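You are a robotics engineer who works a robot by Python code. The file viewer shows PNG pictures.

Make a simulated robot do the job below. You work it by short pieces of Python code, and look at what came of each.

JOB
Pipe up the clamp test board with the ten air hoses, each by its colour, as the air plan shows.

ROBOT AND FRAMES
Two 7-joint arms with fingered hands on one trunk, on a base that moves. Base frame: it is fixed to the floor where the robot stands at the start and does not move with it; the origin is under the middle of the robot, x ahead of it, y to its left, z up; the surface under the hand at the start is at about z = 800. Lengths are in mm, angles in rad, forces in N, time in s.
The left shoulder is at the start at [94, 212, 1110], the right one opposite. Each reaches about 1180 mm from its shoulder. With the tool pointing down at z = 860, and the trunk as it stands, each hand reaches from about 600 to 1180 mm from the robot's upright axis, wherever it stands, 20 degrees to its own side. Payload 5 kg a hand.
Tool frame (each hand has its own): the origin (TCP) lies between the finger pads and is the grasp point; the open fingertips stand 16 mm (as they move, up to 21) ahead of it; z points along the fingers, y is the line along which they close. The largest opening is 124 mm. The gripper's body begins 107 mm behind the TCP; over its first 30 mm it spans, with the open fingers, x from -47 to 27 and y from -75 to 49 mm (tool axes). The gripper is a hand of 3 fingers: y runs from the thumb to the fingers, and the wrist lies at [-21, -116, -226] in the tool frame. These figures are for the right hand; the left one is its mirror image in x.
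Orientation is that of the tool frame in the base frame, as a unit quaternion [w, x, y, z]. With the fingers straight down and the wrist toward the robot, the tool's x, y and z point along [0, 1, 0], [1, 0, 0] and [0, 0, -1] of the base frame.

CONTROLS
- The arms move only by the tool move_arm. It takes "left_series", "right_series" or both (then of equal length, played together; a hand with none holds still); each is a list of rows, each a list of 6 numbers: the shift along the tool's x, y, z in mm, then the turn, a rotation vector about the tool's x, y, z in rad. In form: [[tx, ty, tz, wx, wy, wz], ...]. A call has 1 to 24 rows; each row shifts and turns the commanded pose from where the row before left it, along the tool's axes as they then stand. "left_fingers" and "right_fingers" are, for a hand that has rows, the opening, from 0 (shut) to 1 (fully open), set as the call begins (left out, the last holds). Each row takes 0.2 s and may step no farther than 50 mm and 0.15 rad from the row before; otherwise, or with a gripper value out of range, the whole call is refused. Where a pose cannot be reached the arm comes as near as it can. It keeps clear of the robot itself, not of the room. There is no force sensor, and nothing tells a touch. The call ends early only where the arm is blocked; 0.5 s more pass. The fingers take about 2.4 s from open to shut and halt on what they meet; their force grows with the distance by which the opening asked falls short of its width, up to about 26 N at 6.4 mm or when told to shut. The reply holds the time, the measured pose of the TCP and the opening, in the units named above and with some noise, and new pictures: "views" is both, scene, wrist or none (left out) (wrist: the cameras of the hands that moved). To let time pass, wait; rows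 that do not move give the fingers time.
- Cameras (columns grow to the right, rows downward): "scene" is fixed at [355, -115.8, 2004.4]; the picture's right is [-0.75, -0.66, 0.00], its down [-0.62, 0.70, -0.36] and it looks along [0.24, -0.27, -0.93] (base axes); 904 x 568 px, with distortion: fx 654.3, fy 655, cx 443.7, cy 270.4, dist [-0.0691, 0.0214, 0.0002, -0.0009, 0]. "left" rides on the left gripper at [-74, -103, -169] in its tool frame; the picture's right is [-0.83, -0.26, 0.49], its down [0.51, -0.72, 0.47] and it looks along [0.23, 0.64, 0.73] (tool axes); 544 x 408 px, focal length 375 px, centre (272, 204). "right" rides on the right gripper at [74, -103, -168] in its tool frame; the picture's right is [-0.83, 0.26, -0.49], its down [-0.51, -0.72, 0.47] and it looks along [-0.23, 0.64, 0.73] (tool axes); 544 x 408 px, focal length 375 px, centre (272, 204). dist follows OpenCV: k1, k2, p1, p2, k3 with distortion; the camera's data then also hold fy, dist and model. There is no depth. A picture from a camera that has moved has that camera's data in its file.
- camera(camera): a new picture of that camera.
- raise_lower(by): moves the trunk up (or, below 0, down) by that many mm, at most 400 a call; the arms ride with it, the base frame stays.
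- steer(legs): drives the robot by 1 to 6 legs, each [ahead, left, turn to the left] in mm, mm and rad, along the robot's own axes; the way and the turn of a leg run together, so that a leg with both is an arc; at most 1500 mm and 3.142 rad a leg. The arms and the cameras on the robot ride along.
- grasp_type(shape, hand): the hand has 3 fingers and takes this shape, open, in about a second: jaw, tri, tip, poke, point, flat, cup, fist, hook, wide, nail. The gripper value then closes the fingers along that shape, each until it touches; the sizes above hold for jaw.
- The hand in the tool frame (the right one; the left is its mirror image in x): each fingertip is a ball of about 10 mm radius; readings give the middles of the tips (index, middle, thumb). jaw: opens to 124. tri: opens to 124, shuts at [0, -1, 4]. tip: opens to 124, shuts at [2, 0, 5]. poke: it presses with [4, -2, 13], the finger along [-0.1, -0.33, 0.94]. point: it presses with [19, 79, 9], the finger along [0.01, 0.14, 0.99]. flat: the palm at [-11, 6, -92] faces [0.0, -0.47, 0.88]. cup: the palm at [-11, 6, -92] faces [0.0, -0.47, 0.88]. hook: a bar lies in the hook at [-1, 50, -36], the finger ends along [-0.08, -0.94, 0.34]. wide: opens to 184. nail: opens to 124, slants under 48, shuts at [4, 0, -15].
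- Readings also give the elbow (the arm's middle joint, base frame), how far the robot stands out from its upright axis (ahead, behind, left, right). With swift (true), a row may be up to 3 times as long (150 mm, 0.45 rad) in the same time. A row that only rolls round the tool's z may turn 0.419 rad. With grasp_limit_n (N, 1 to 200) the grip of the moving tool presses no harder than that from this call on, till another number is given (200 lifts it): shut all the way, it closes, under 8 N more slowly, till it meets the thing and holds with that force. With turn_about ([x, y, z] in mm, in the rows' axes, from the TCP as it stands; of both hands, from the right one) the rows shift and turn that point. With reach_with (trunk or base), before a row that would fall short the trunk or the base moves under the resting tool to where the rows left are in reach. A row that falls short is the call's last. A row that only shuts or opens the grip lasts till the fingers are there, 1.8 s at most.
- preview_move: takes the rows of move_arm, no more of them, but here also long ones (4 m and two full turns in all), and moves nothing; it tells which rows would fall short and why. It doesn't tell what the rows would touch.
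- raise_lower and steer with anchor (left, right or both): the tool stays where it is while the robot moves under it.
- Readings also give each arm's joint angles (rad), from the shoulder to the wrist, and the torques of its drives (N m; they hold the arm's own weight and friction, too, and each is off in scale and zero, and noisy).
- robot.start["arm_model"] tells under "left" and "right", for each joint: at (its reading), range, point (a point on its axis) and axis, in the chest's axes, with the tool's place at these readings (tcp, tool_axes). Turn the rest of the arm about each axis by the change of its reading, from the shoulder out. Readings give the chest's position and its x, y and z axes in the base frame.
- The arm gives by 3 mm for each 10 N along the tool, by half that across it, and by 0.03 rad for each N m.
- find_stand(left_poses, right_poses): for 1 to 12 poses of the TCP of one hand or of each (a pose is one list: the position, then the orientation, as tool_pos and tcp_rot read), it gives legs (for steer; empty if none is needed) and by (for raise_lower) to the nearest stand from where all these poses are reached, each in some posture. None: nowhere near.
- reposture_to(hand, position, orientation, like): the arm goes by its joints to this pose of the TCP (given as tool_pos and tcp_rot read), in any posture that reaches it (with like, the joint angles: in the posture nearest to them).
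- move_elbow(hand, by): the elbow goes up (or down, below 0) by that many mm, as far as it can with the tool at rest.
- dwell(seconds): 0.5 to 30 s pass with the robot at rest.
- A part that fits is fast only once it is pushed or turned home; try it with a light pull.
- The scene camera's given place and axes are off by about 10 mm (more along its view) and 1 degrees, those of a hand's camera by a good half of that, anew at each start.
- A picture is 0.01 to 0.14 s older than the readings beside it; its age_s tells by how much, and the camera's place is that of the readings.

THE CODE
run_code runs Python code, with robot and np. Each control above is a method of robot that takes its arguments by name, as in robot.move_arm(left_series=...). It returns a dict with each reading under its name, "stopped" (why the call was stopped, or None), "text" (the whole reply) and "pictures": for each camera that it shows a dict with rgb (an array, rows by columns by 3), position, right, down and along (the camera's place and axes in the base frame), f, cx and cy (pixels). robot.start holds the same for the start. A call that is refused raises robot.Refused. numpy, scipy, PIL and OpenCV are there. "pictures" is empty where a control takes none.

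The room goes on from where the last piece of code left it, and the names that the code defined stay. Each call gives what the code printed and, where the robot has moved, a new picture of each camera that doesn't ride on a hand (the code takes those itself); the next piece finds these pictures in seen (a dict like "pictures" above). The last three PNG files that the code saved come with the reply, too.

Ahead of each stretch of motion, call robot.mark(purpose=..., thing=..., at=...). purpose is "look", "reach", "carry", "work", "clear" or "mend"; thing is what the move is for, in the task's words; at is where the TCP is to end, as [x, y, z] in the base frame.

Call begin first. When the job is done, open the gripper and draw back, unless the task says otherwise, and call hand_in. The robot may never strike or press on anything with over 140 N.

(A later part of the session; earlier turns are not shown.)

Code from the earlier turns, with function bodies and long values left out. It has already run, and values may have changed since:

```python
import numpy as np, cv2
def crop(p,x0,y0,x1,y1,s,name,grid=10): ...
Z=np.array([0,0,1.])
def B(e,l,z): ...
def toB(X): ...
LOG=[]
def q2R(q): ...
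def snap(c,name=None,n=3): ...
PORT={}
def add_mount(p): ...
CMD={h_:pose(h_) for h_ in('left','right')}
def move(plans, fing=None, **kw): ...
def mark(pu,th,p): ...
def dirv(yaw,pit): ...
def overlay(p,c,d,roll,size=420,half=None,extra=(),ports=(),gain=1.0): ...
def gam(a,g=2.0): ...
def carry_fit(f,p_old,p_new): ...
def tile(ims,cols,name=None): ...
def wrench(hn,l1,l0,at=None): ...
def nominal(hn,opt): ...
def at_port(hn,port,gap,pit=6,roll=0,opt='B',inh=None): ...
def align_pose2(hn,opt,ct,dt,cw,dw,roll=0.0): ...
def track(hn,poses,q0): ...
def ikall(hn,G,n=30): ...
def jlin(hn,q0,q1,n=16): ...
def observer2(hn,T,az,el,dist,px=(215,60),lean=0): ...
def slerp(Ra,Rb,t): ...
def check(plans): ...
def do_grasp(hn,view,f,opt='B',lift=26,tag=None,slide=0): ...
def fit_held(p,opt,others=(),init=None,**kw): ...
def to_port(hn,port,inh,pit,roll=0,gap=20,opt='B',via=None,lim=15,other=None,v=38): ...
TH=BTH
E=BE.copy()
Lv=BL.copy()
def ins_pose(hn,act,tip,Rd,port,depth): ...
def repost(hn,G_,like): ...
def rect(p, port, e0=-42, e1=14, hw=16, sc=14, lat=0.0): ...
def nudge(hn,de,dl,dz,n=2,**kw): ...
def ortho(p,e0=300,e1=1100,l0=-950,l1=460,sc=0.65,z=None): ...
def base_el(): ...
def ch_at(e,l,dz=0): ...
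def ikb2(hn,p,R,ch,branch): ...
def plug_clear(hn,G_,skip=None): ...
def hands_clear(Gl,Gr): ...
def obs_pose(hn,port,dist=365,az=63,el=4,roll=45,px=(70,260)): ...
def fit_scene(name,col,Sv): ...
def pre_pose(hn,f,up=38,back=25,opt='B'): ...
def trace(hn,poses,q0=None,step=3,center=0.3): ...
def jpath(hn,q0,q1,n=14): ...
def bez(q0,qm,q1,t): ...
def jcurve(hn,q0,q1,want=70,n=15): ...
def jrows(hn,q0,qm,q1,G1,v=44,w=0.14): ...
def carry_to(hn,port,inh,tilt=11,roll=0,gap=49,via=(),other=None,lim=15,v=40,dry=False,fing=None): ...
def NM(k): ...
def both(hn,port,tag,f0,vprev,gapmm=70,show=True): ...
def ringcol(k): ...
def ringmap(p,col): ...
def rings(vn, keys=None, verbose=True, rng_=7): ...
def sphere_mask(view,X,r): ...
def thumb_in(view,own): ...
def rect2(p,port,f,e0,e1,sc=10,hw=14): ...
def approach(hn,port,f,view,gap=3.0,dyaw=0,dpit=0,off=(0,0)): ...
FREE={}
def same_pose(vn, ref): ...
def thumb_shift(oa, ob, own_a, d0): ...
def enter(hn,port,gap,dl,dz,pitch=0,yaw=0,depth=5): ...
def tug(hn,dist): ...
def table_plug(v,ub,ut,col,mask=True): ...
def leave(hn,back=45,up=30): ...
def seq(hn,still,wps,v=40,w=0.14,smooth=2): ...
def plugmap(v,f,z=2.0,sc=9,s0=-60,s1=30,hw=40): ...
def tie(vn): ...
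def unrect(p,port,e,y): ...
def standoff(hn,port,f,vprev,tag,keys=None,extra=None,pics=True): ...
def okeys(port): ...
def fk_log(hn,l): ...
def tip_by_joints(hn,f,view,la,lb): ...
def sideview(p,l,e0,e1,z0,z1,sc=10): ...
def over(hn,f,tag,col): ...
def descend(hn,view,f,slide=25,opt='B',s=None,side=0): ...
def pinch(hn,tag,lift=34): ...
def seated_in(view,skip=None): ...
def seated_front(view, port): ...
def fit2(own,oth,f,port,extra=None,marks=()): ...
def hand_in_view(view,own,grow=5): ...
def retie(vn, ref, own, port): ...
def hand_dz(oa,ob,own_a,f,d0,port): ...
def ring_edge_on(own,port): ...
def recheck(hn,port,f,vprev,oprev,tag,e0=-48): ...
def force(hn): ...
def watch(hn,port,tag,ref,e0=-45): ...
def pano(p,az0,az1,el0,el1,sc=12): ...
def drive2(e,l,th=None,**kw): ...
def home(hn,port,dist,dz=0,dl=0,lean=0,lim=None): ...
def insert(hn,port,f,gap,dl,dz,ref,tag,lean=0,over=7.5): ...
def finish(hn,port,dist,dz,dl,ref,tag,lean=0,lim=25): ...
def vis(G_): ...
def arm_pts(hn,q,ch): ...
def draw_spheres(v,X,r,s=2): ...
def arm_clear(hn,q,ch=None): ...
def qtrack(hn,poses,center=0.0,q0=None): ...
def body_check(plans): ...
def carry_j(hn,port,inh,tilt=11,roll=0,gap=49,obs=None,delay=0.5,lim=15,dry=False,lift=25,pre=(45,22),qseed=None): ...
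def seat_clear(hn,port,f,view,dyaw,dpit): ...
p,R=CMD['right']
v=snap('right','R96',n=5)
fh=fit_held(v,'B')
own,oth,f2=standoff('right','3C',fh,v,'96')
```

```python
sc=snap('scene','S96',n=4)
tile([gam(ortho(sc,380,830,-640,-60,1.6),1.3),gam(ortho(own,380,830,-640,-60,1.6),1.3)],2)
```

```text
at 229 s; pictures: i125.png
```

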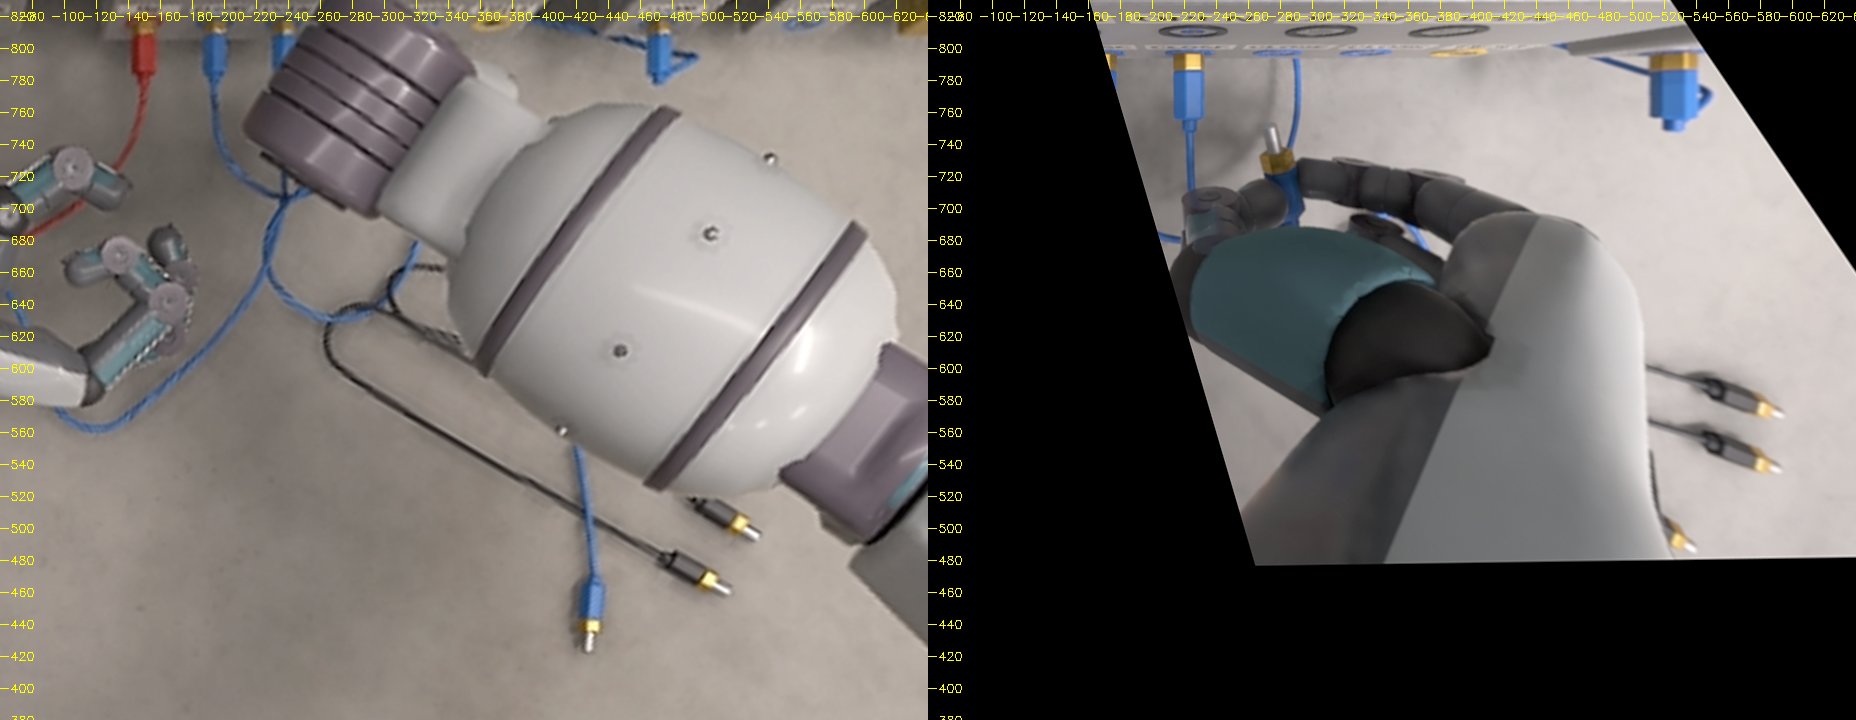

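```python
move({'right':[CMD['right']]*4},{'right':0},grasp_limit_n=8)
v=snap('right','R97',n=5);add_mount(v);fh=fit_held(v,'B')
tile([gam(crop(v,130,190,370,408,3,None,10),1.3),overlay(v,*fh,size=660,half=40,gain=1.3)],2)
```

```text
right t 230.0 B [ 728.3 -260.3  864.4] open 5.7 tips [6.2, 11.5, -14.4] [-1.6, -15.0, -16.5] q [1.861, 0.801, -1.677, 1.684, -2.044, 1.583, -0.518] elb [ 376. -526. 1200.]
   err [-0.1  0.9 -0.6] [-0.  1. -0.]
fit c [ 748.1 -260.6  875. ] yaw/pitch/roll [ 4.5  0.5 46.3]  sd [0.2 0.2 0.7 0.5 1.1 3. ] rms 0.62
  tool: c [20.4 -2.4 -6.8] d [ 0.97 -0.1   0.2 ] | index [-12.9   0.9 -16.8] thumb [ 13.1   9.  -22. ]
at 230 s; pictures: scene, i126.png
```

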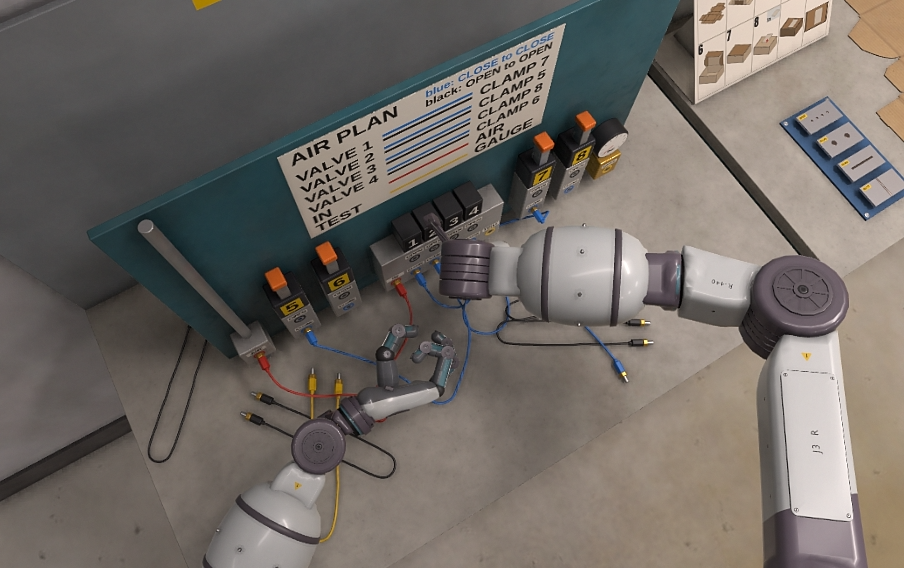

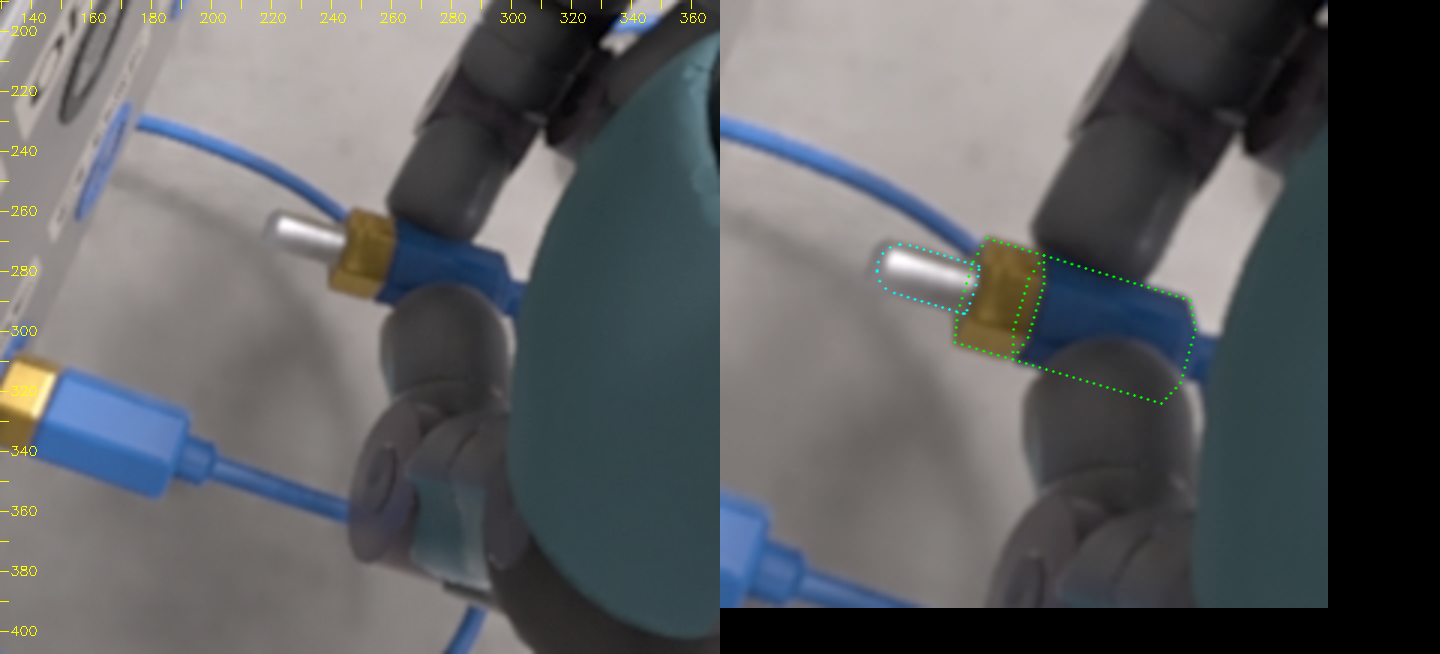

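```python
own,oth,f2=standoff('right','3C',fh,v,'98',pics=False)
for dy,dp in((0,0),(-4,0),(-7,0),(-7,2),(-4,-2)): seat_clear('right','3C',f2,own,dy,dp)
```

```text
R98 TEST [-5.6  1.7] 0.18; 2O(x) [-9.3  3.5] 0.29; 3C [-6.   1.8] 0.28; 3O [-8.7  2.9] 0.30; 4C [-5.6  1.4] 0.24; 4O [-8.1  2.4] 0.31
R98 ['TEST', '3C', '3O', '4C', '4O'] dv [-2.6 -1.8  1.3  0.5 -0.8 -1.9] res 0.32
L98 2O [ 0. -2.] 0.54; 3C [ 0.  -1.8] 0.37; 3O [ 0.  -1.8] 0.46; 4C [-0.5 -1.6] 0.27; 4O [-0.  -1.6] 0.35
L98 ['2O', '3C', '3O', '4C', '4O'] dv [ 0.3  0.3  0.7 -0.8 -0.8  1.8] res 0.38
fit c [ 746.3 -260.8  879.4] yaw/pitch/roll [ 8.5  6.2 10.8]  sd [0.1 0.1 0.3 0.4 0.6 0.9] rms 0.82
  tip rel. port [-30.3   2.9   5.4] r0 12.0
  tool: c [20.7 -3.9 -9.6] d [ 0.97 -0.2   0.13] | index [-12.5  -0.5 -17.7] thumb [ 13.8   7.9 -20.4]
seated: board 4.4(#13,box1) table 61(#0) (np.float64(5.0), '2C', 11) cam e 809.9
seated: board 1.1(#19,box0) table 61(#0) (np.float64(4.0), '2C', 11) cam e 812.7
seated: board -1.4(#19,box0) table 61(#0) (np.float64(3.3), '2C', 11) cam e 814.9
seated: board 1.9(#12,box1) table 60(#0) (np.float64(2.2), '2C', 11) cam e 808.3
seated: board -5.9(#19,box0) table 62(#0) (np.float64(5.0), '2C', 11) cam e 819.4
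at 230 s; pictures: i127.png
```

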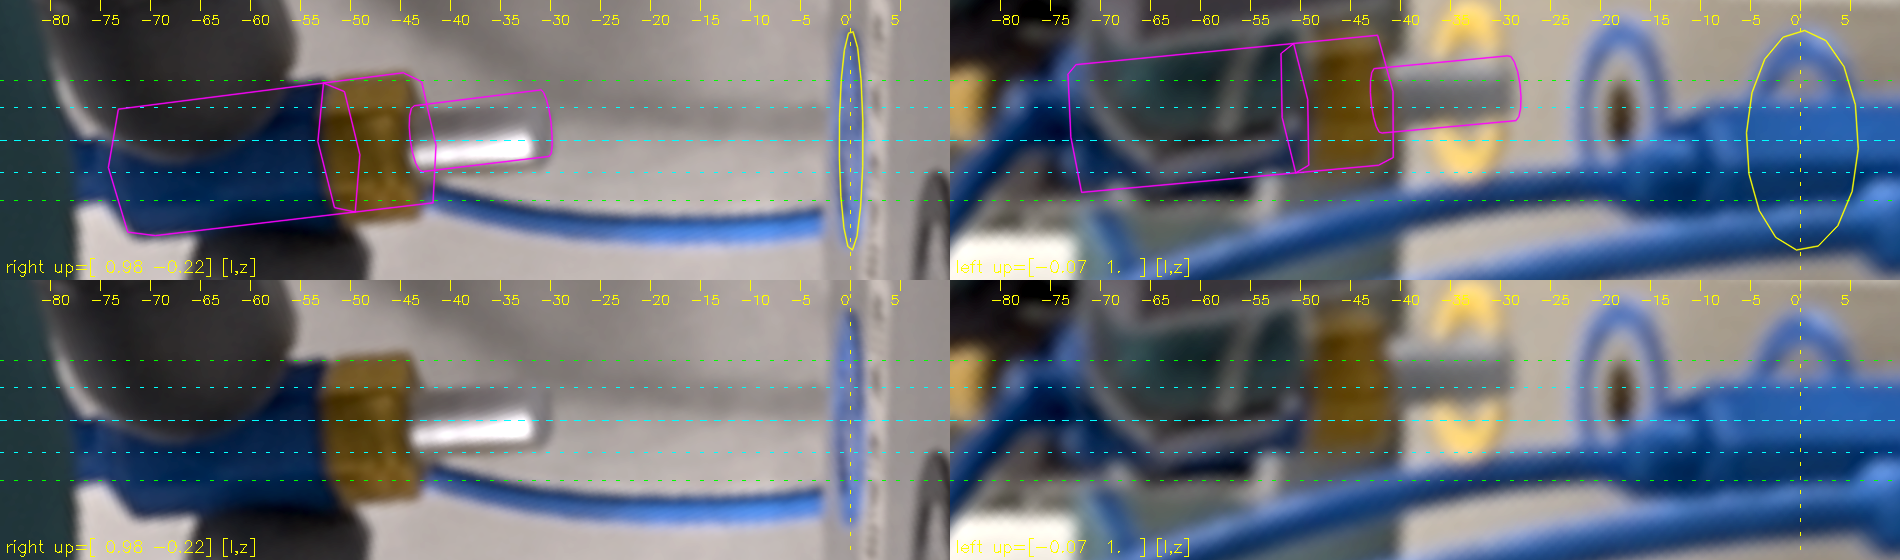

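```python
tile([rect(own,'3C',-78,14,13,20),rect(oth,'3C',-78,14,13,20)],1)
```

```text
at 230 s; pictures: i128.png
```

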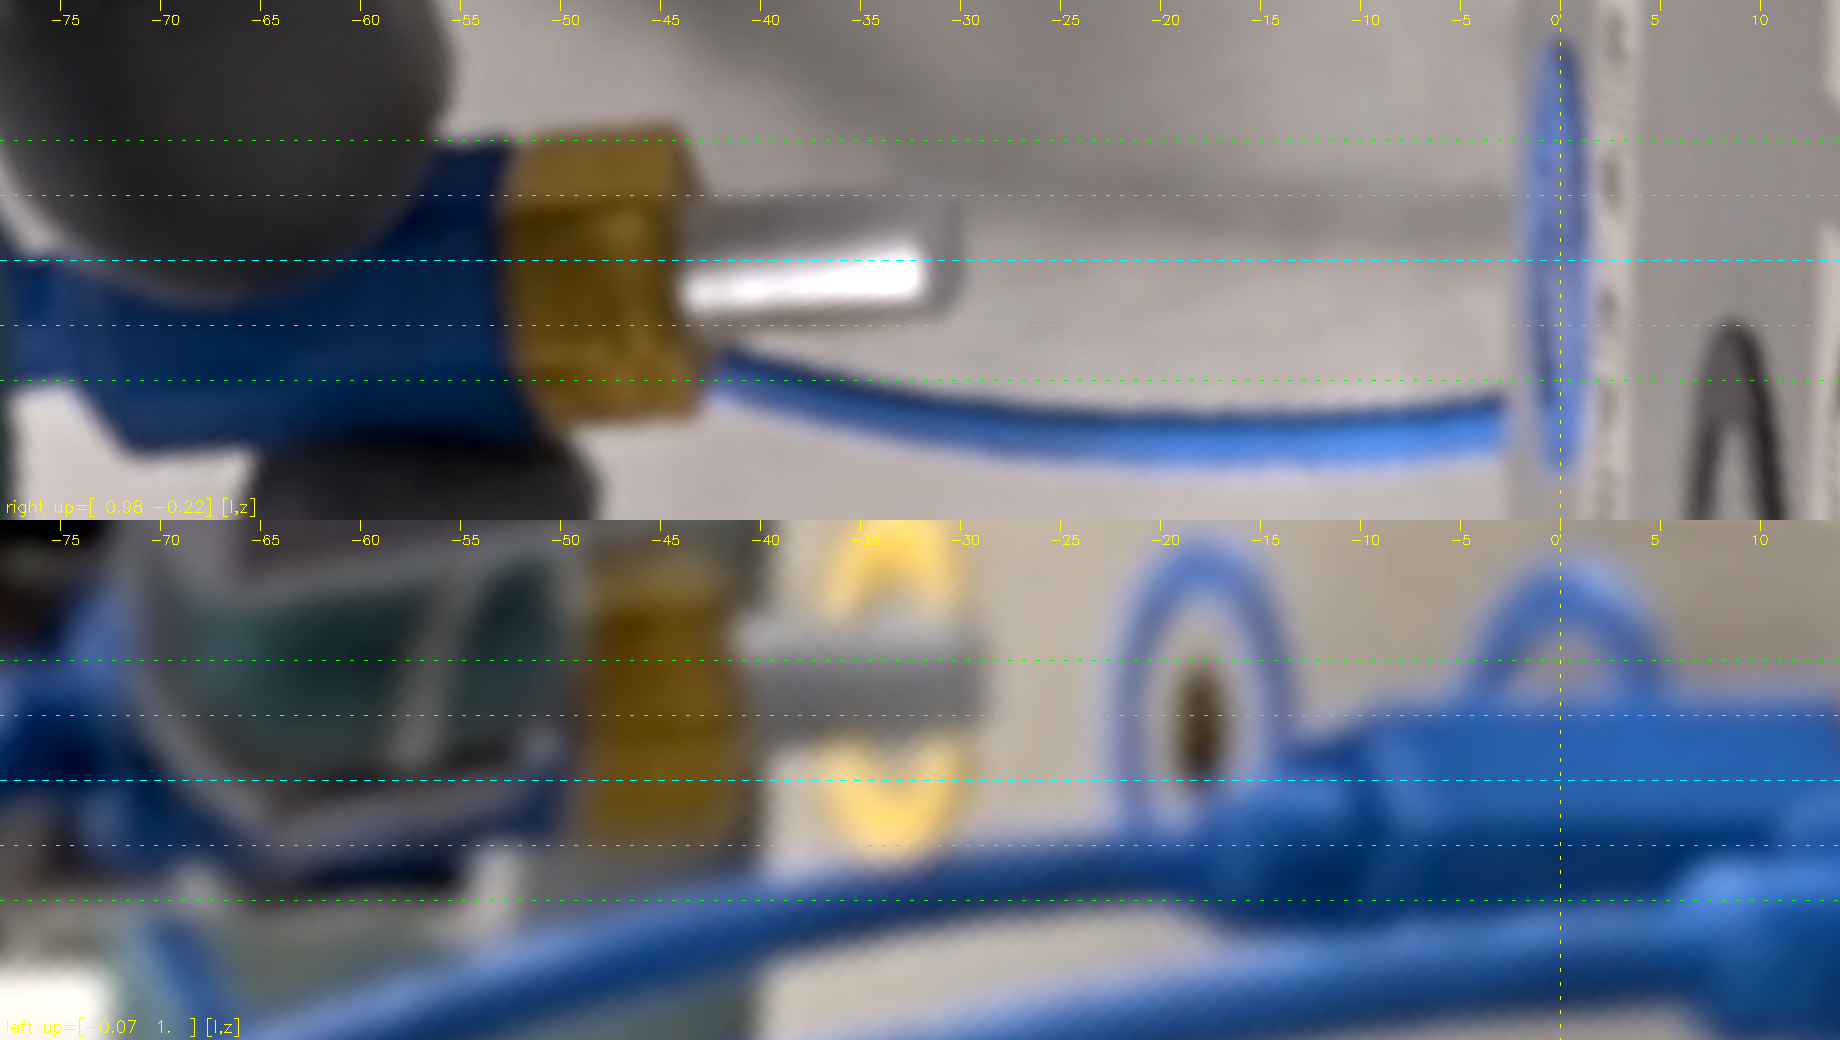

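```python
def manual(port,tip,yaw,pit,roll=0.0):
    d=dirv(TH+np.radians(yaw),np.radians(pit));return (PORT[port]+B(*tip)-d*12.7,d,roll)
def recheck2(hn,port,f,vprev,oprev,tag,e0=-58):
    ot='right' if hn=='left' else 'left';a,b=hn[0].upper()+tag,ot[0].upper()+tag
    own=snap(hn,a,n=5);oth=snap(ot,b,n=5);own['dv']=vprev['dv'].copy();oprev['mate']=vprev
    fb=carry_fit(f,vprev,own);tip=fb[0]+fb[1]*12.7-PORT[port];print('  by readings',toB(tip).round(1))
    sh,npt=retie(b,oprev,own,port);x,cc=hand_dz(oprev,oth,vprev,f,fb[0]-f[0],port);print('  watcher shift',sh.round(2),npt,'hand de,dz',x.round(2),'corr',round(cc,2))
    print('  ring edge-on e,y,contrast',np.round(ring_edge_on(own,port)[:3],2))
    tile([rect(own,port,e0,12,13,20),rect(oth,port,e0,12,13,20)],1)
    return own,oth,fb
f2=manual('3C',(-30.3,1.3,5.2),5.2,3.6,f2[2])
seat_clear('right','3C',f2,own,-2,0)
mark('carry','blue hose plug to VALVE 3 CLOSE',CMD['right'][0]+E*43)
approach('right','3C',f2,own,gap=11,dyaw=-2,dpit=0,off=(0,0))
own2,oth2,fb=recheck2('right','3C',f2,own,oth,'99')
```

```text
seated: board 2.7(#19,box0) table 61(#0) (np.float64(3.9), '2C', 11) cam e 811.4
right t 231.0 B [ 748.9 -260.2  862.4] open 4.9 tips [6.2, 11.5, -14.4] [-0.7, -16.2, -17.6] q [1.855, 0.764, -1.67, 1.613, -2.035, 1.581, -0.522] elb [ 383. -516. 1198.]
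   err [1.2 1.2 2.6] [1. 3. 4.]
  by readings [-12.1  -1.    3.2]
  watcher shift [-0.14 -0.19] 1820 hand de,dz [ 0.13 -2.92] corr 0.36
  ring edge-on e,y,contrast [-2.2  -1.9   0.26]
at 231 s; pictures: scene, i129.png
```

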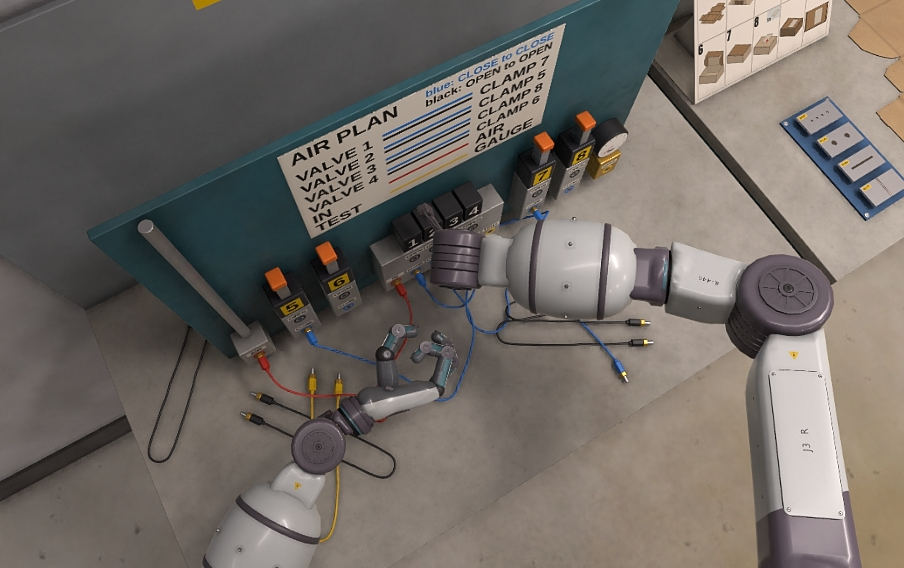

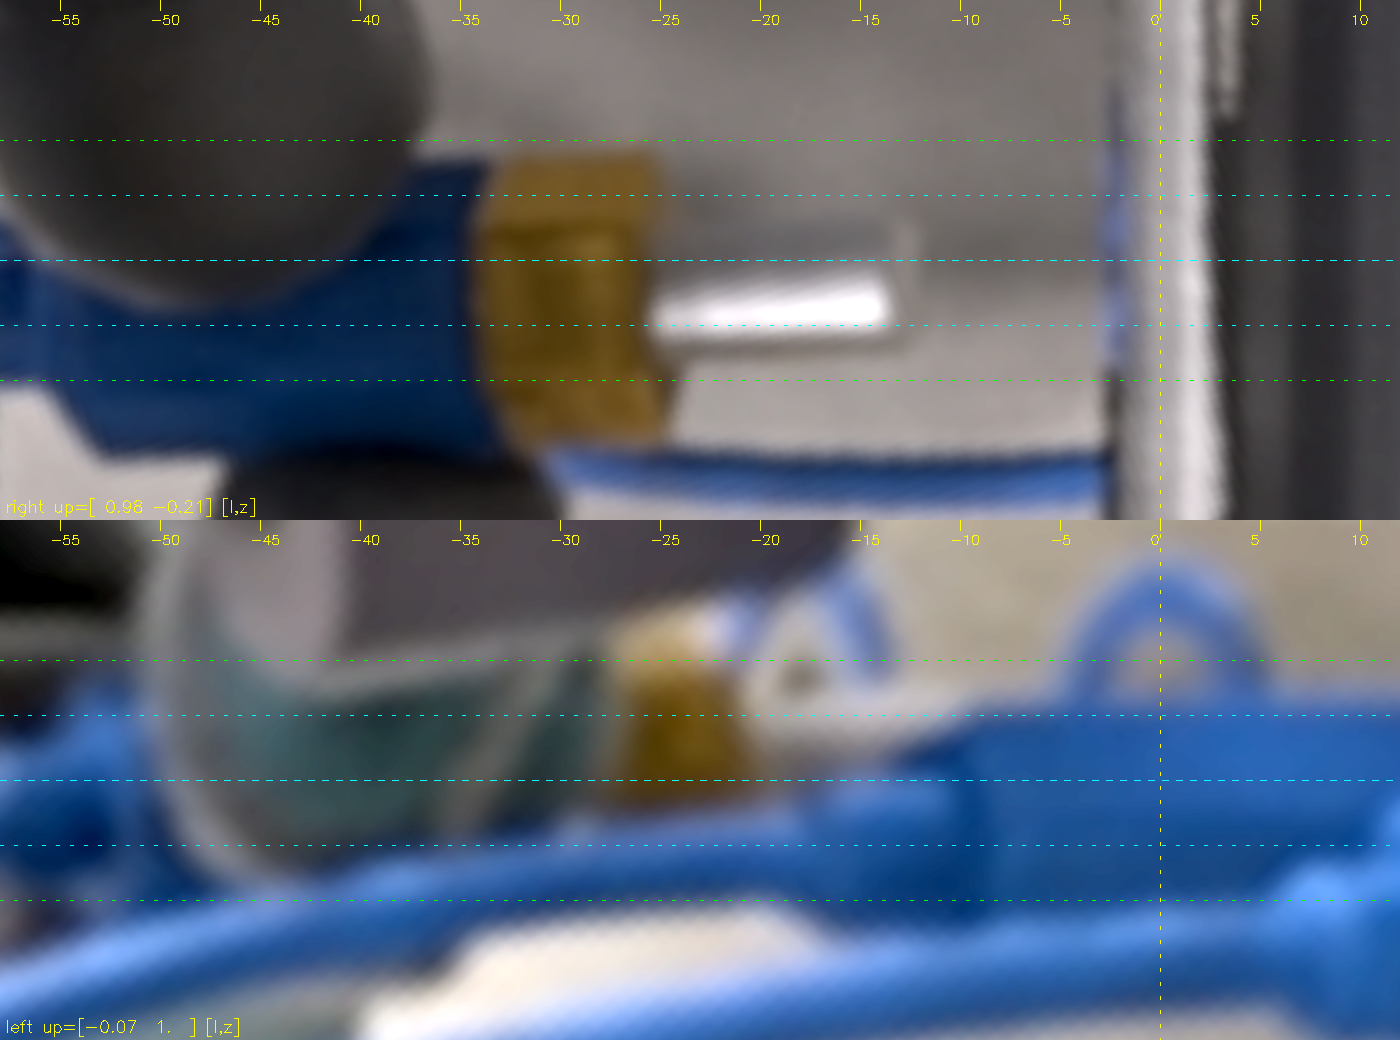

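```python
def tie(own,f,port,tip):
    d=PORT[port]+B(*tip)-(f[0]+f[1]*12.7);own['dv']=own['dv']+np.r_[d,0,0,0];return (f[0]+d,f[1],f[2])
fb=tie(own2,fb,'3C',(-9.9,1.3,1.3))
nudge('right',7.4,-1.1,-0.5,n=2);FREE['right']=LOG[-1]
own3,oth3,fc=recheck2('right','3C',fb,own2,oth2,'100')
```

```text
right t 231.9 B [ 756.4 -261.2  859.8] open 4.9 tips [6.2, 11.5, -14.4] [-1.4, -15.3, -16.6] q [1.854, 0.756, -1.669, 1.588, -2.037, 1.574, -0.536] elb [ 387. -509. 1198.]
   err [1.2 1.4 0.5] [1. 3. 4.]
  by readings [-2.2  0.6  0.1]
  watcher shift [0.25 0.05] 820 hand de,dz [-0.73  0.04] corr 0.95
  ring edge-on e,y,contrast [-2.8  1.4  0. ]
at 232 s; pictures: scene, i130.png
```

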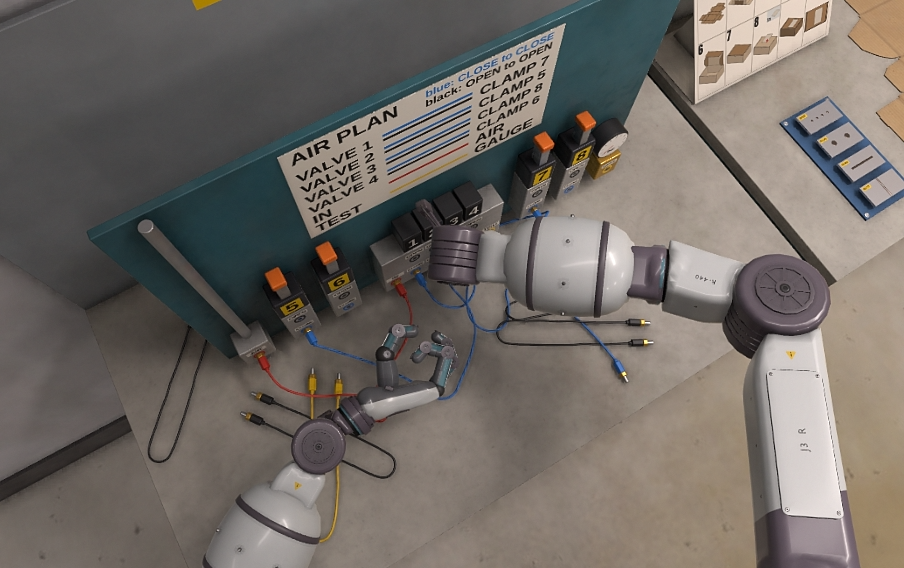

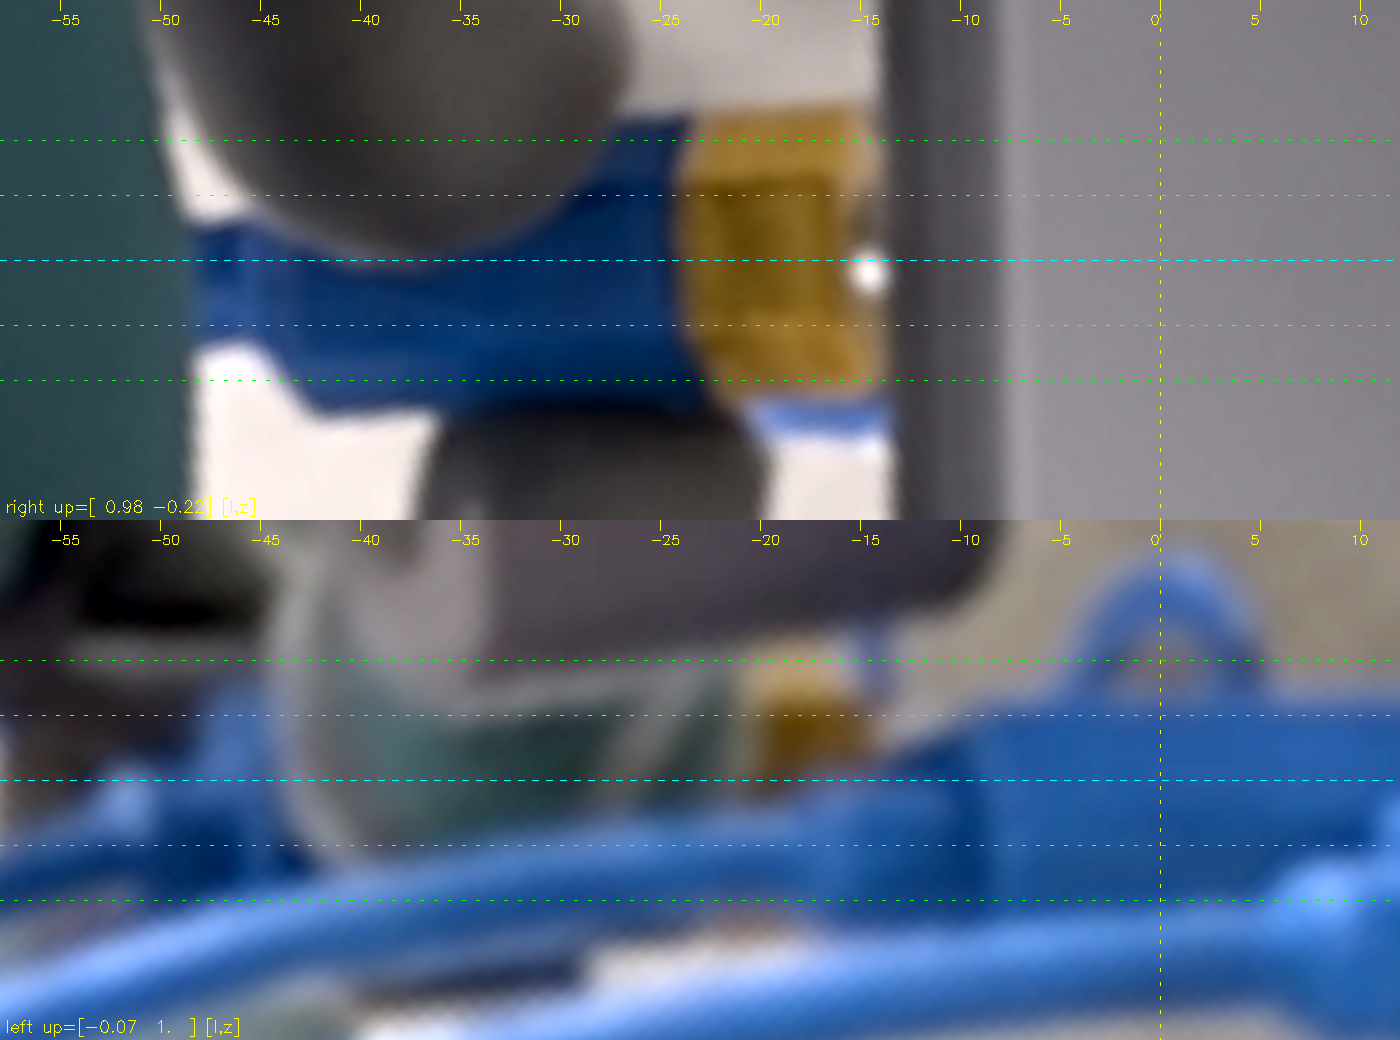

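```python
enter('right','3C',2.5,-0.3,0.2,3.6,3.0,8)
tile([watch('right','3C','101a',oth3)],1)
```

```text
right t 232.9 B [ 764.2 -263.2  861.3] open 5.2 tips [6.2, 11.5, -14.4] [-1.0, -16.1, -17.6] q [1.855, 0.744, -1.667, 1.56, -2.035, 1.569, -0.552] elb [ 388. -501. 1198.]
   err [-1.4 -0.9  1.3] [1. 3. 4.]
hand pushes with [5.9 0.3 0.3] res [-0.6 -1.3  0.6 -0.5 -0.3  0.5 -0.1] | full [ 1.5 -2.5  1.4] [ 0.86 -0.98  0.43]
Traceback (most recent call last):
  File "code196", line 2, in <module>
    tile([watch('right','3C','101a',oth3)],1)
          ~~~~~^^^^^^^^^^^^^^^^^^^^^^^^^^
  File "code152", line 5, in watch
    ot='right' if hn=='left' else 'left';b=ot[0].upper()+tag;oth=snap(ot,b,n=4);own=snap(hn,None,n=1);retie(b,ref,own,port);return rect(oth,port,e0,12,14,15)
                                                                                                      ~~~~~^^^^^^^^^^^^^^^^
  File "code150", line 7, in retie
    q=C(ref);bad=hand_in_view(ref,own,12)|hand_in_view(ref,ref['mate'],12)|own_mask(ref)
                                                           ~~~^^^^^^^^
KeyError: 'mate'
at 233 s; pictures: scene
```

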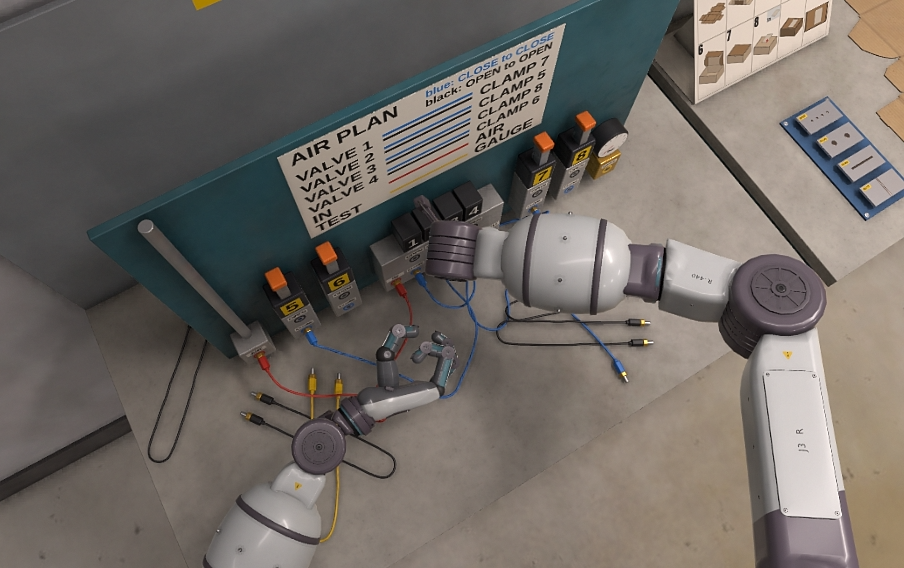

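```python
oth3['mate']=own3
own4,oth4,fd=recheck2('right','3C',fc,own3,oth3,'101')
tile([gam(crop(oth4,390,200,500,290,9,None,10),1.6),gam(crop(oth3,390,200,500,290,9,None,10),1.6)],2)
```

```text
by readings [ 6.  -0.2  0.7]
  watcher shift [1.93 0.4 ] 487 hand de,dz [-1.1   0.12] corr 0.97
  ring edge-on e,y,contrast [ 4.  -1.1  0. ]
at 233 s; pictures: i131.png, i132.png
```

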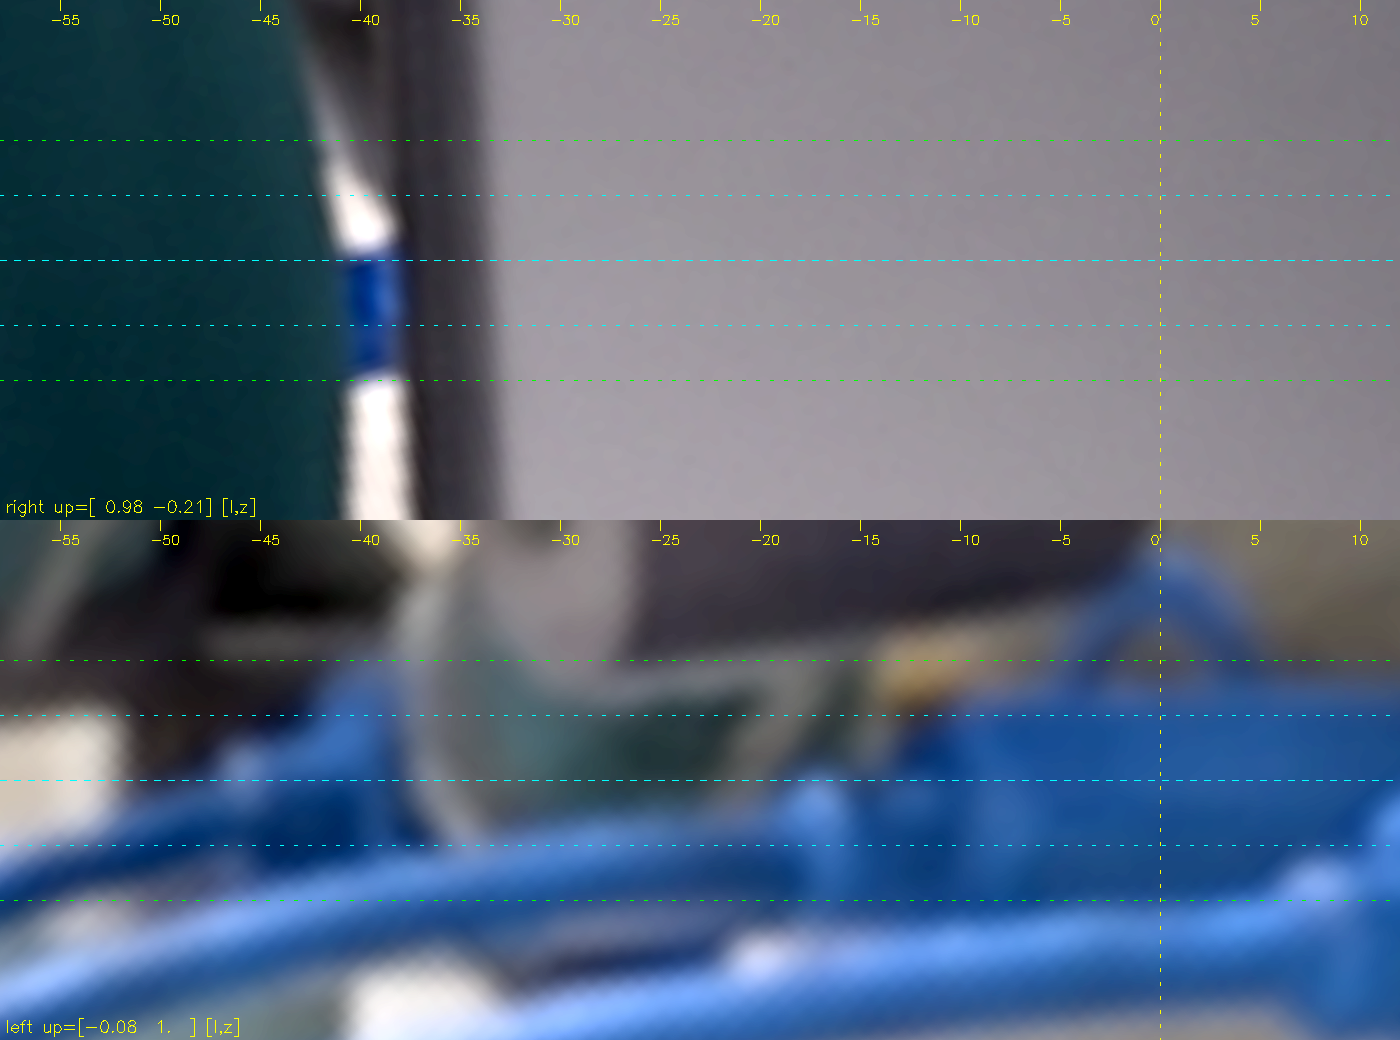

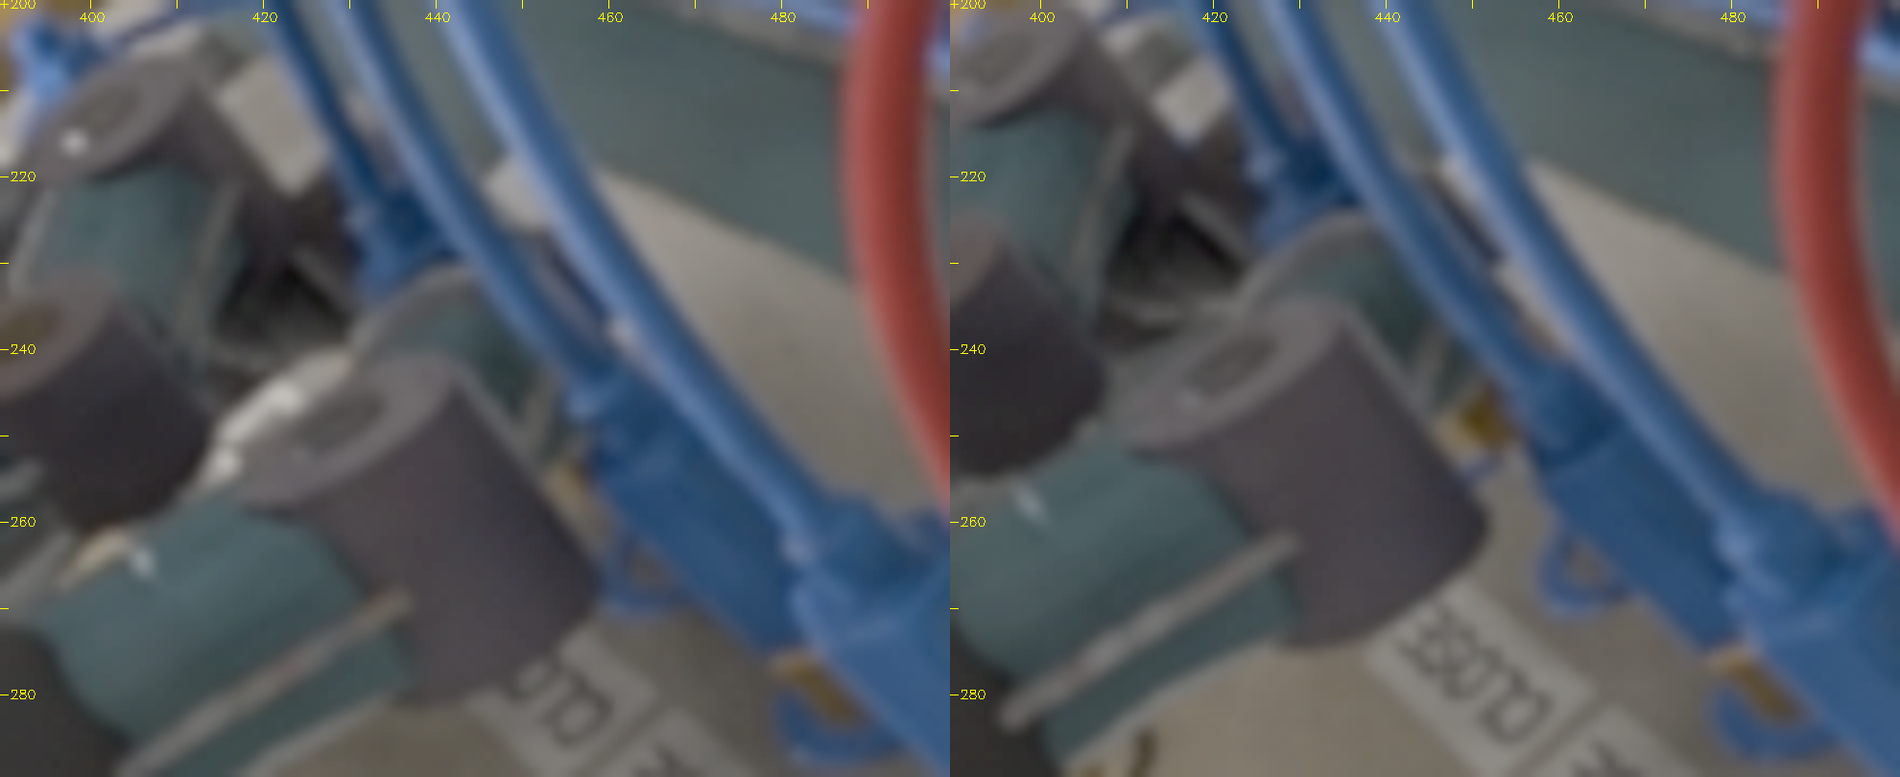

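```python
home('right','3C',8.0,dz=1.5,dl=0.3,lean=0,lim=18)
tile([watch('right','3C','102a',oth3,e0=-55)],1)
```

```text
right t 234.0 B [ 769.2 -261.7  861.3] open 5.1 tips [6.2, 11.5, -14.4] [-4.4, -13.7, -18.0] q [1.854, 0.735, -1.665, 1.543, -2.033, 1.567, -0.555] elb [ 389. -503. 1194.]
   err [-4.5  0.4 -0.2] [ 0. -0. -1.]
hand pushes with [17.1  1.5  0.3] res [-0.1 -0.2  0.  -0.   0.1  0.1  0.3] | full [16.6  1.   0.5] [ 0.13 -0.13  0.1 ]
  camera e 809.8
at 234 s; pictures: scene, i133.png
```

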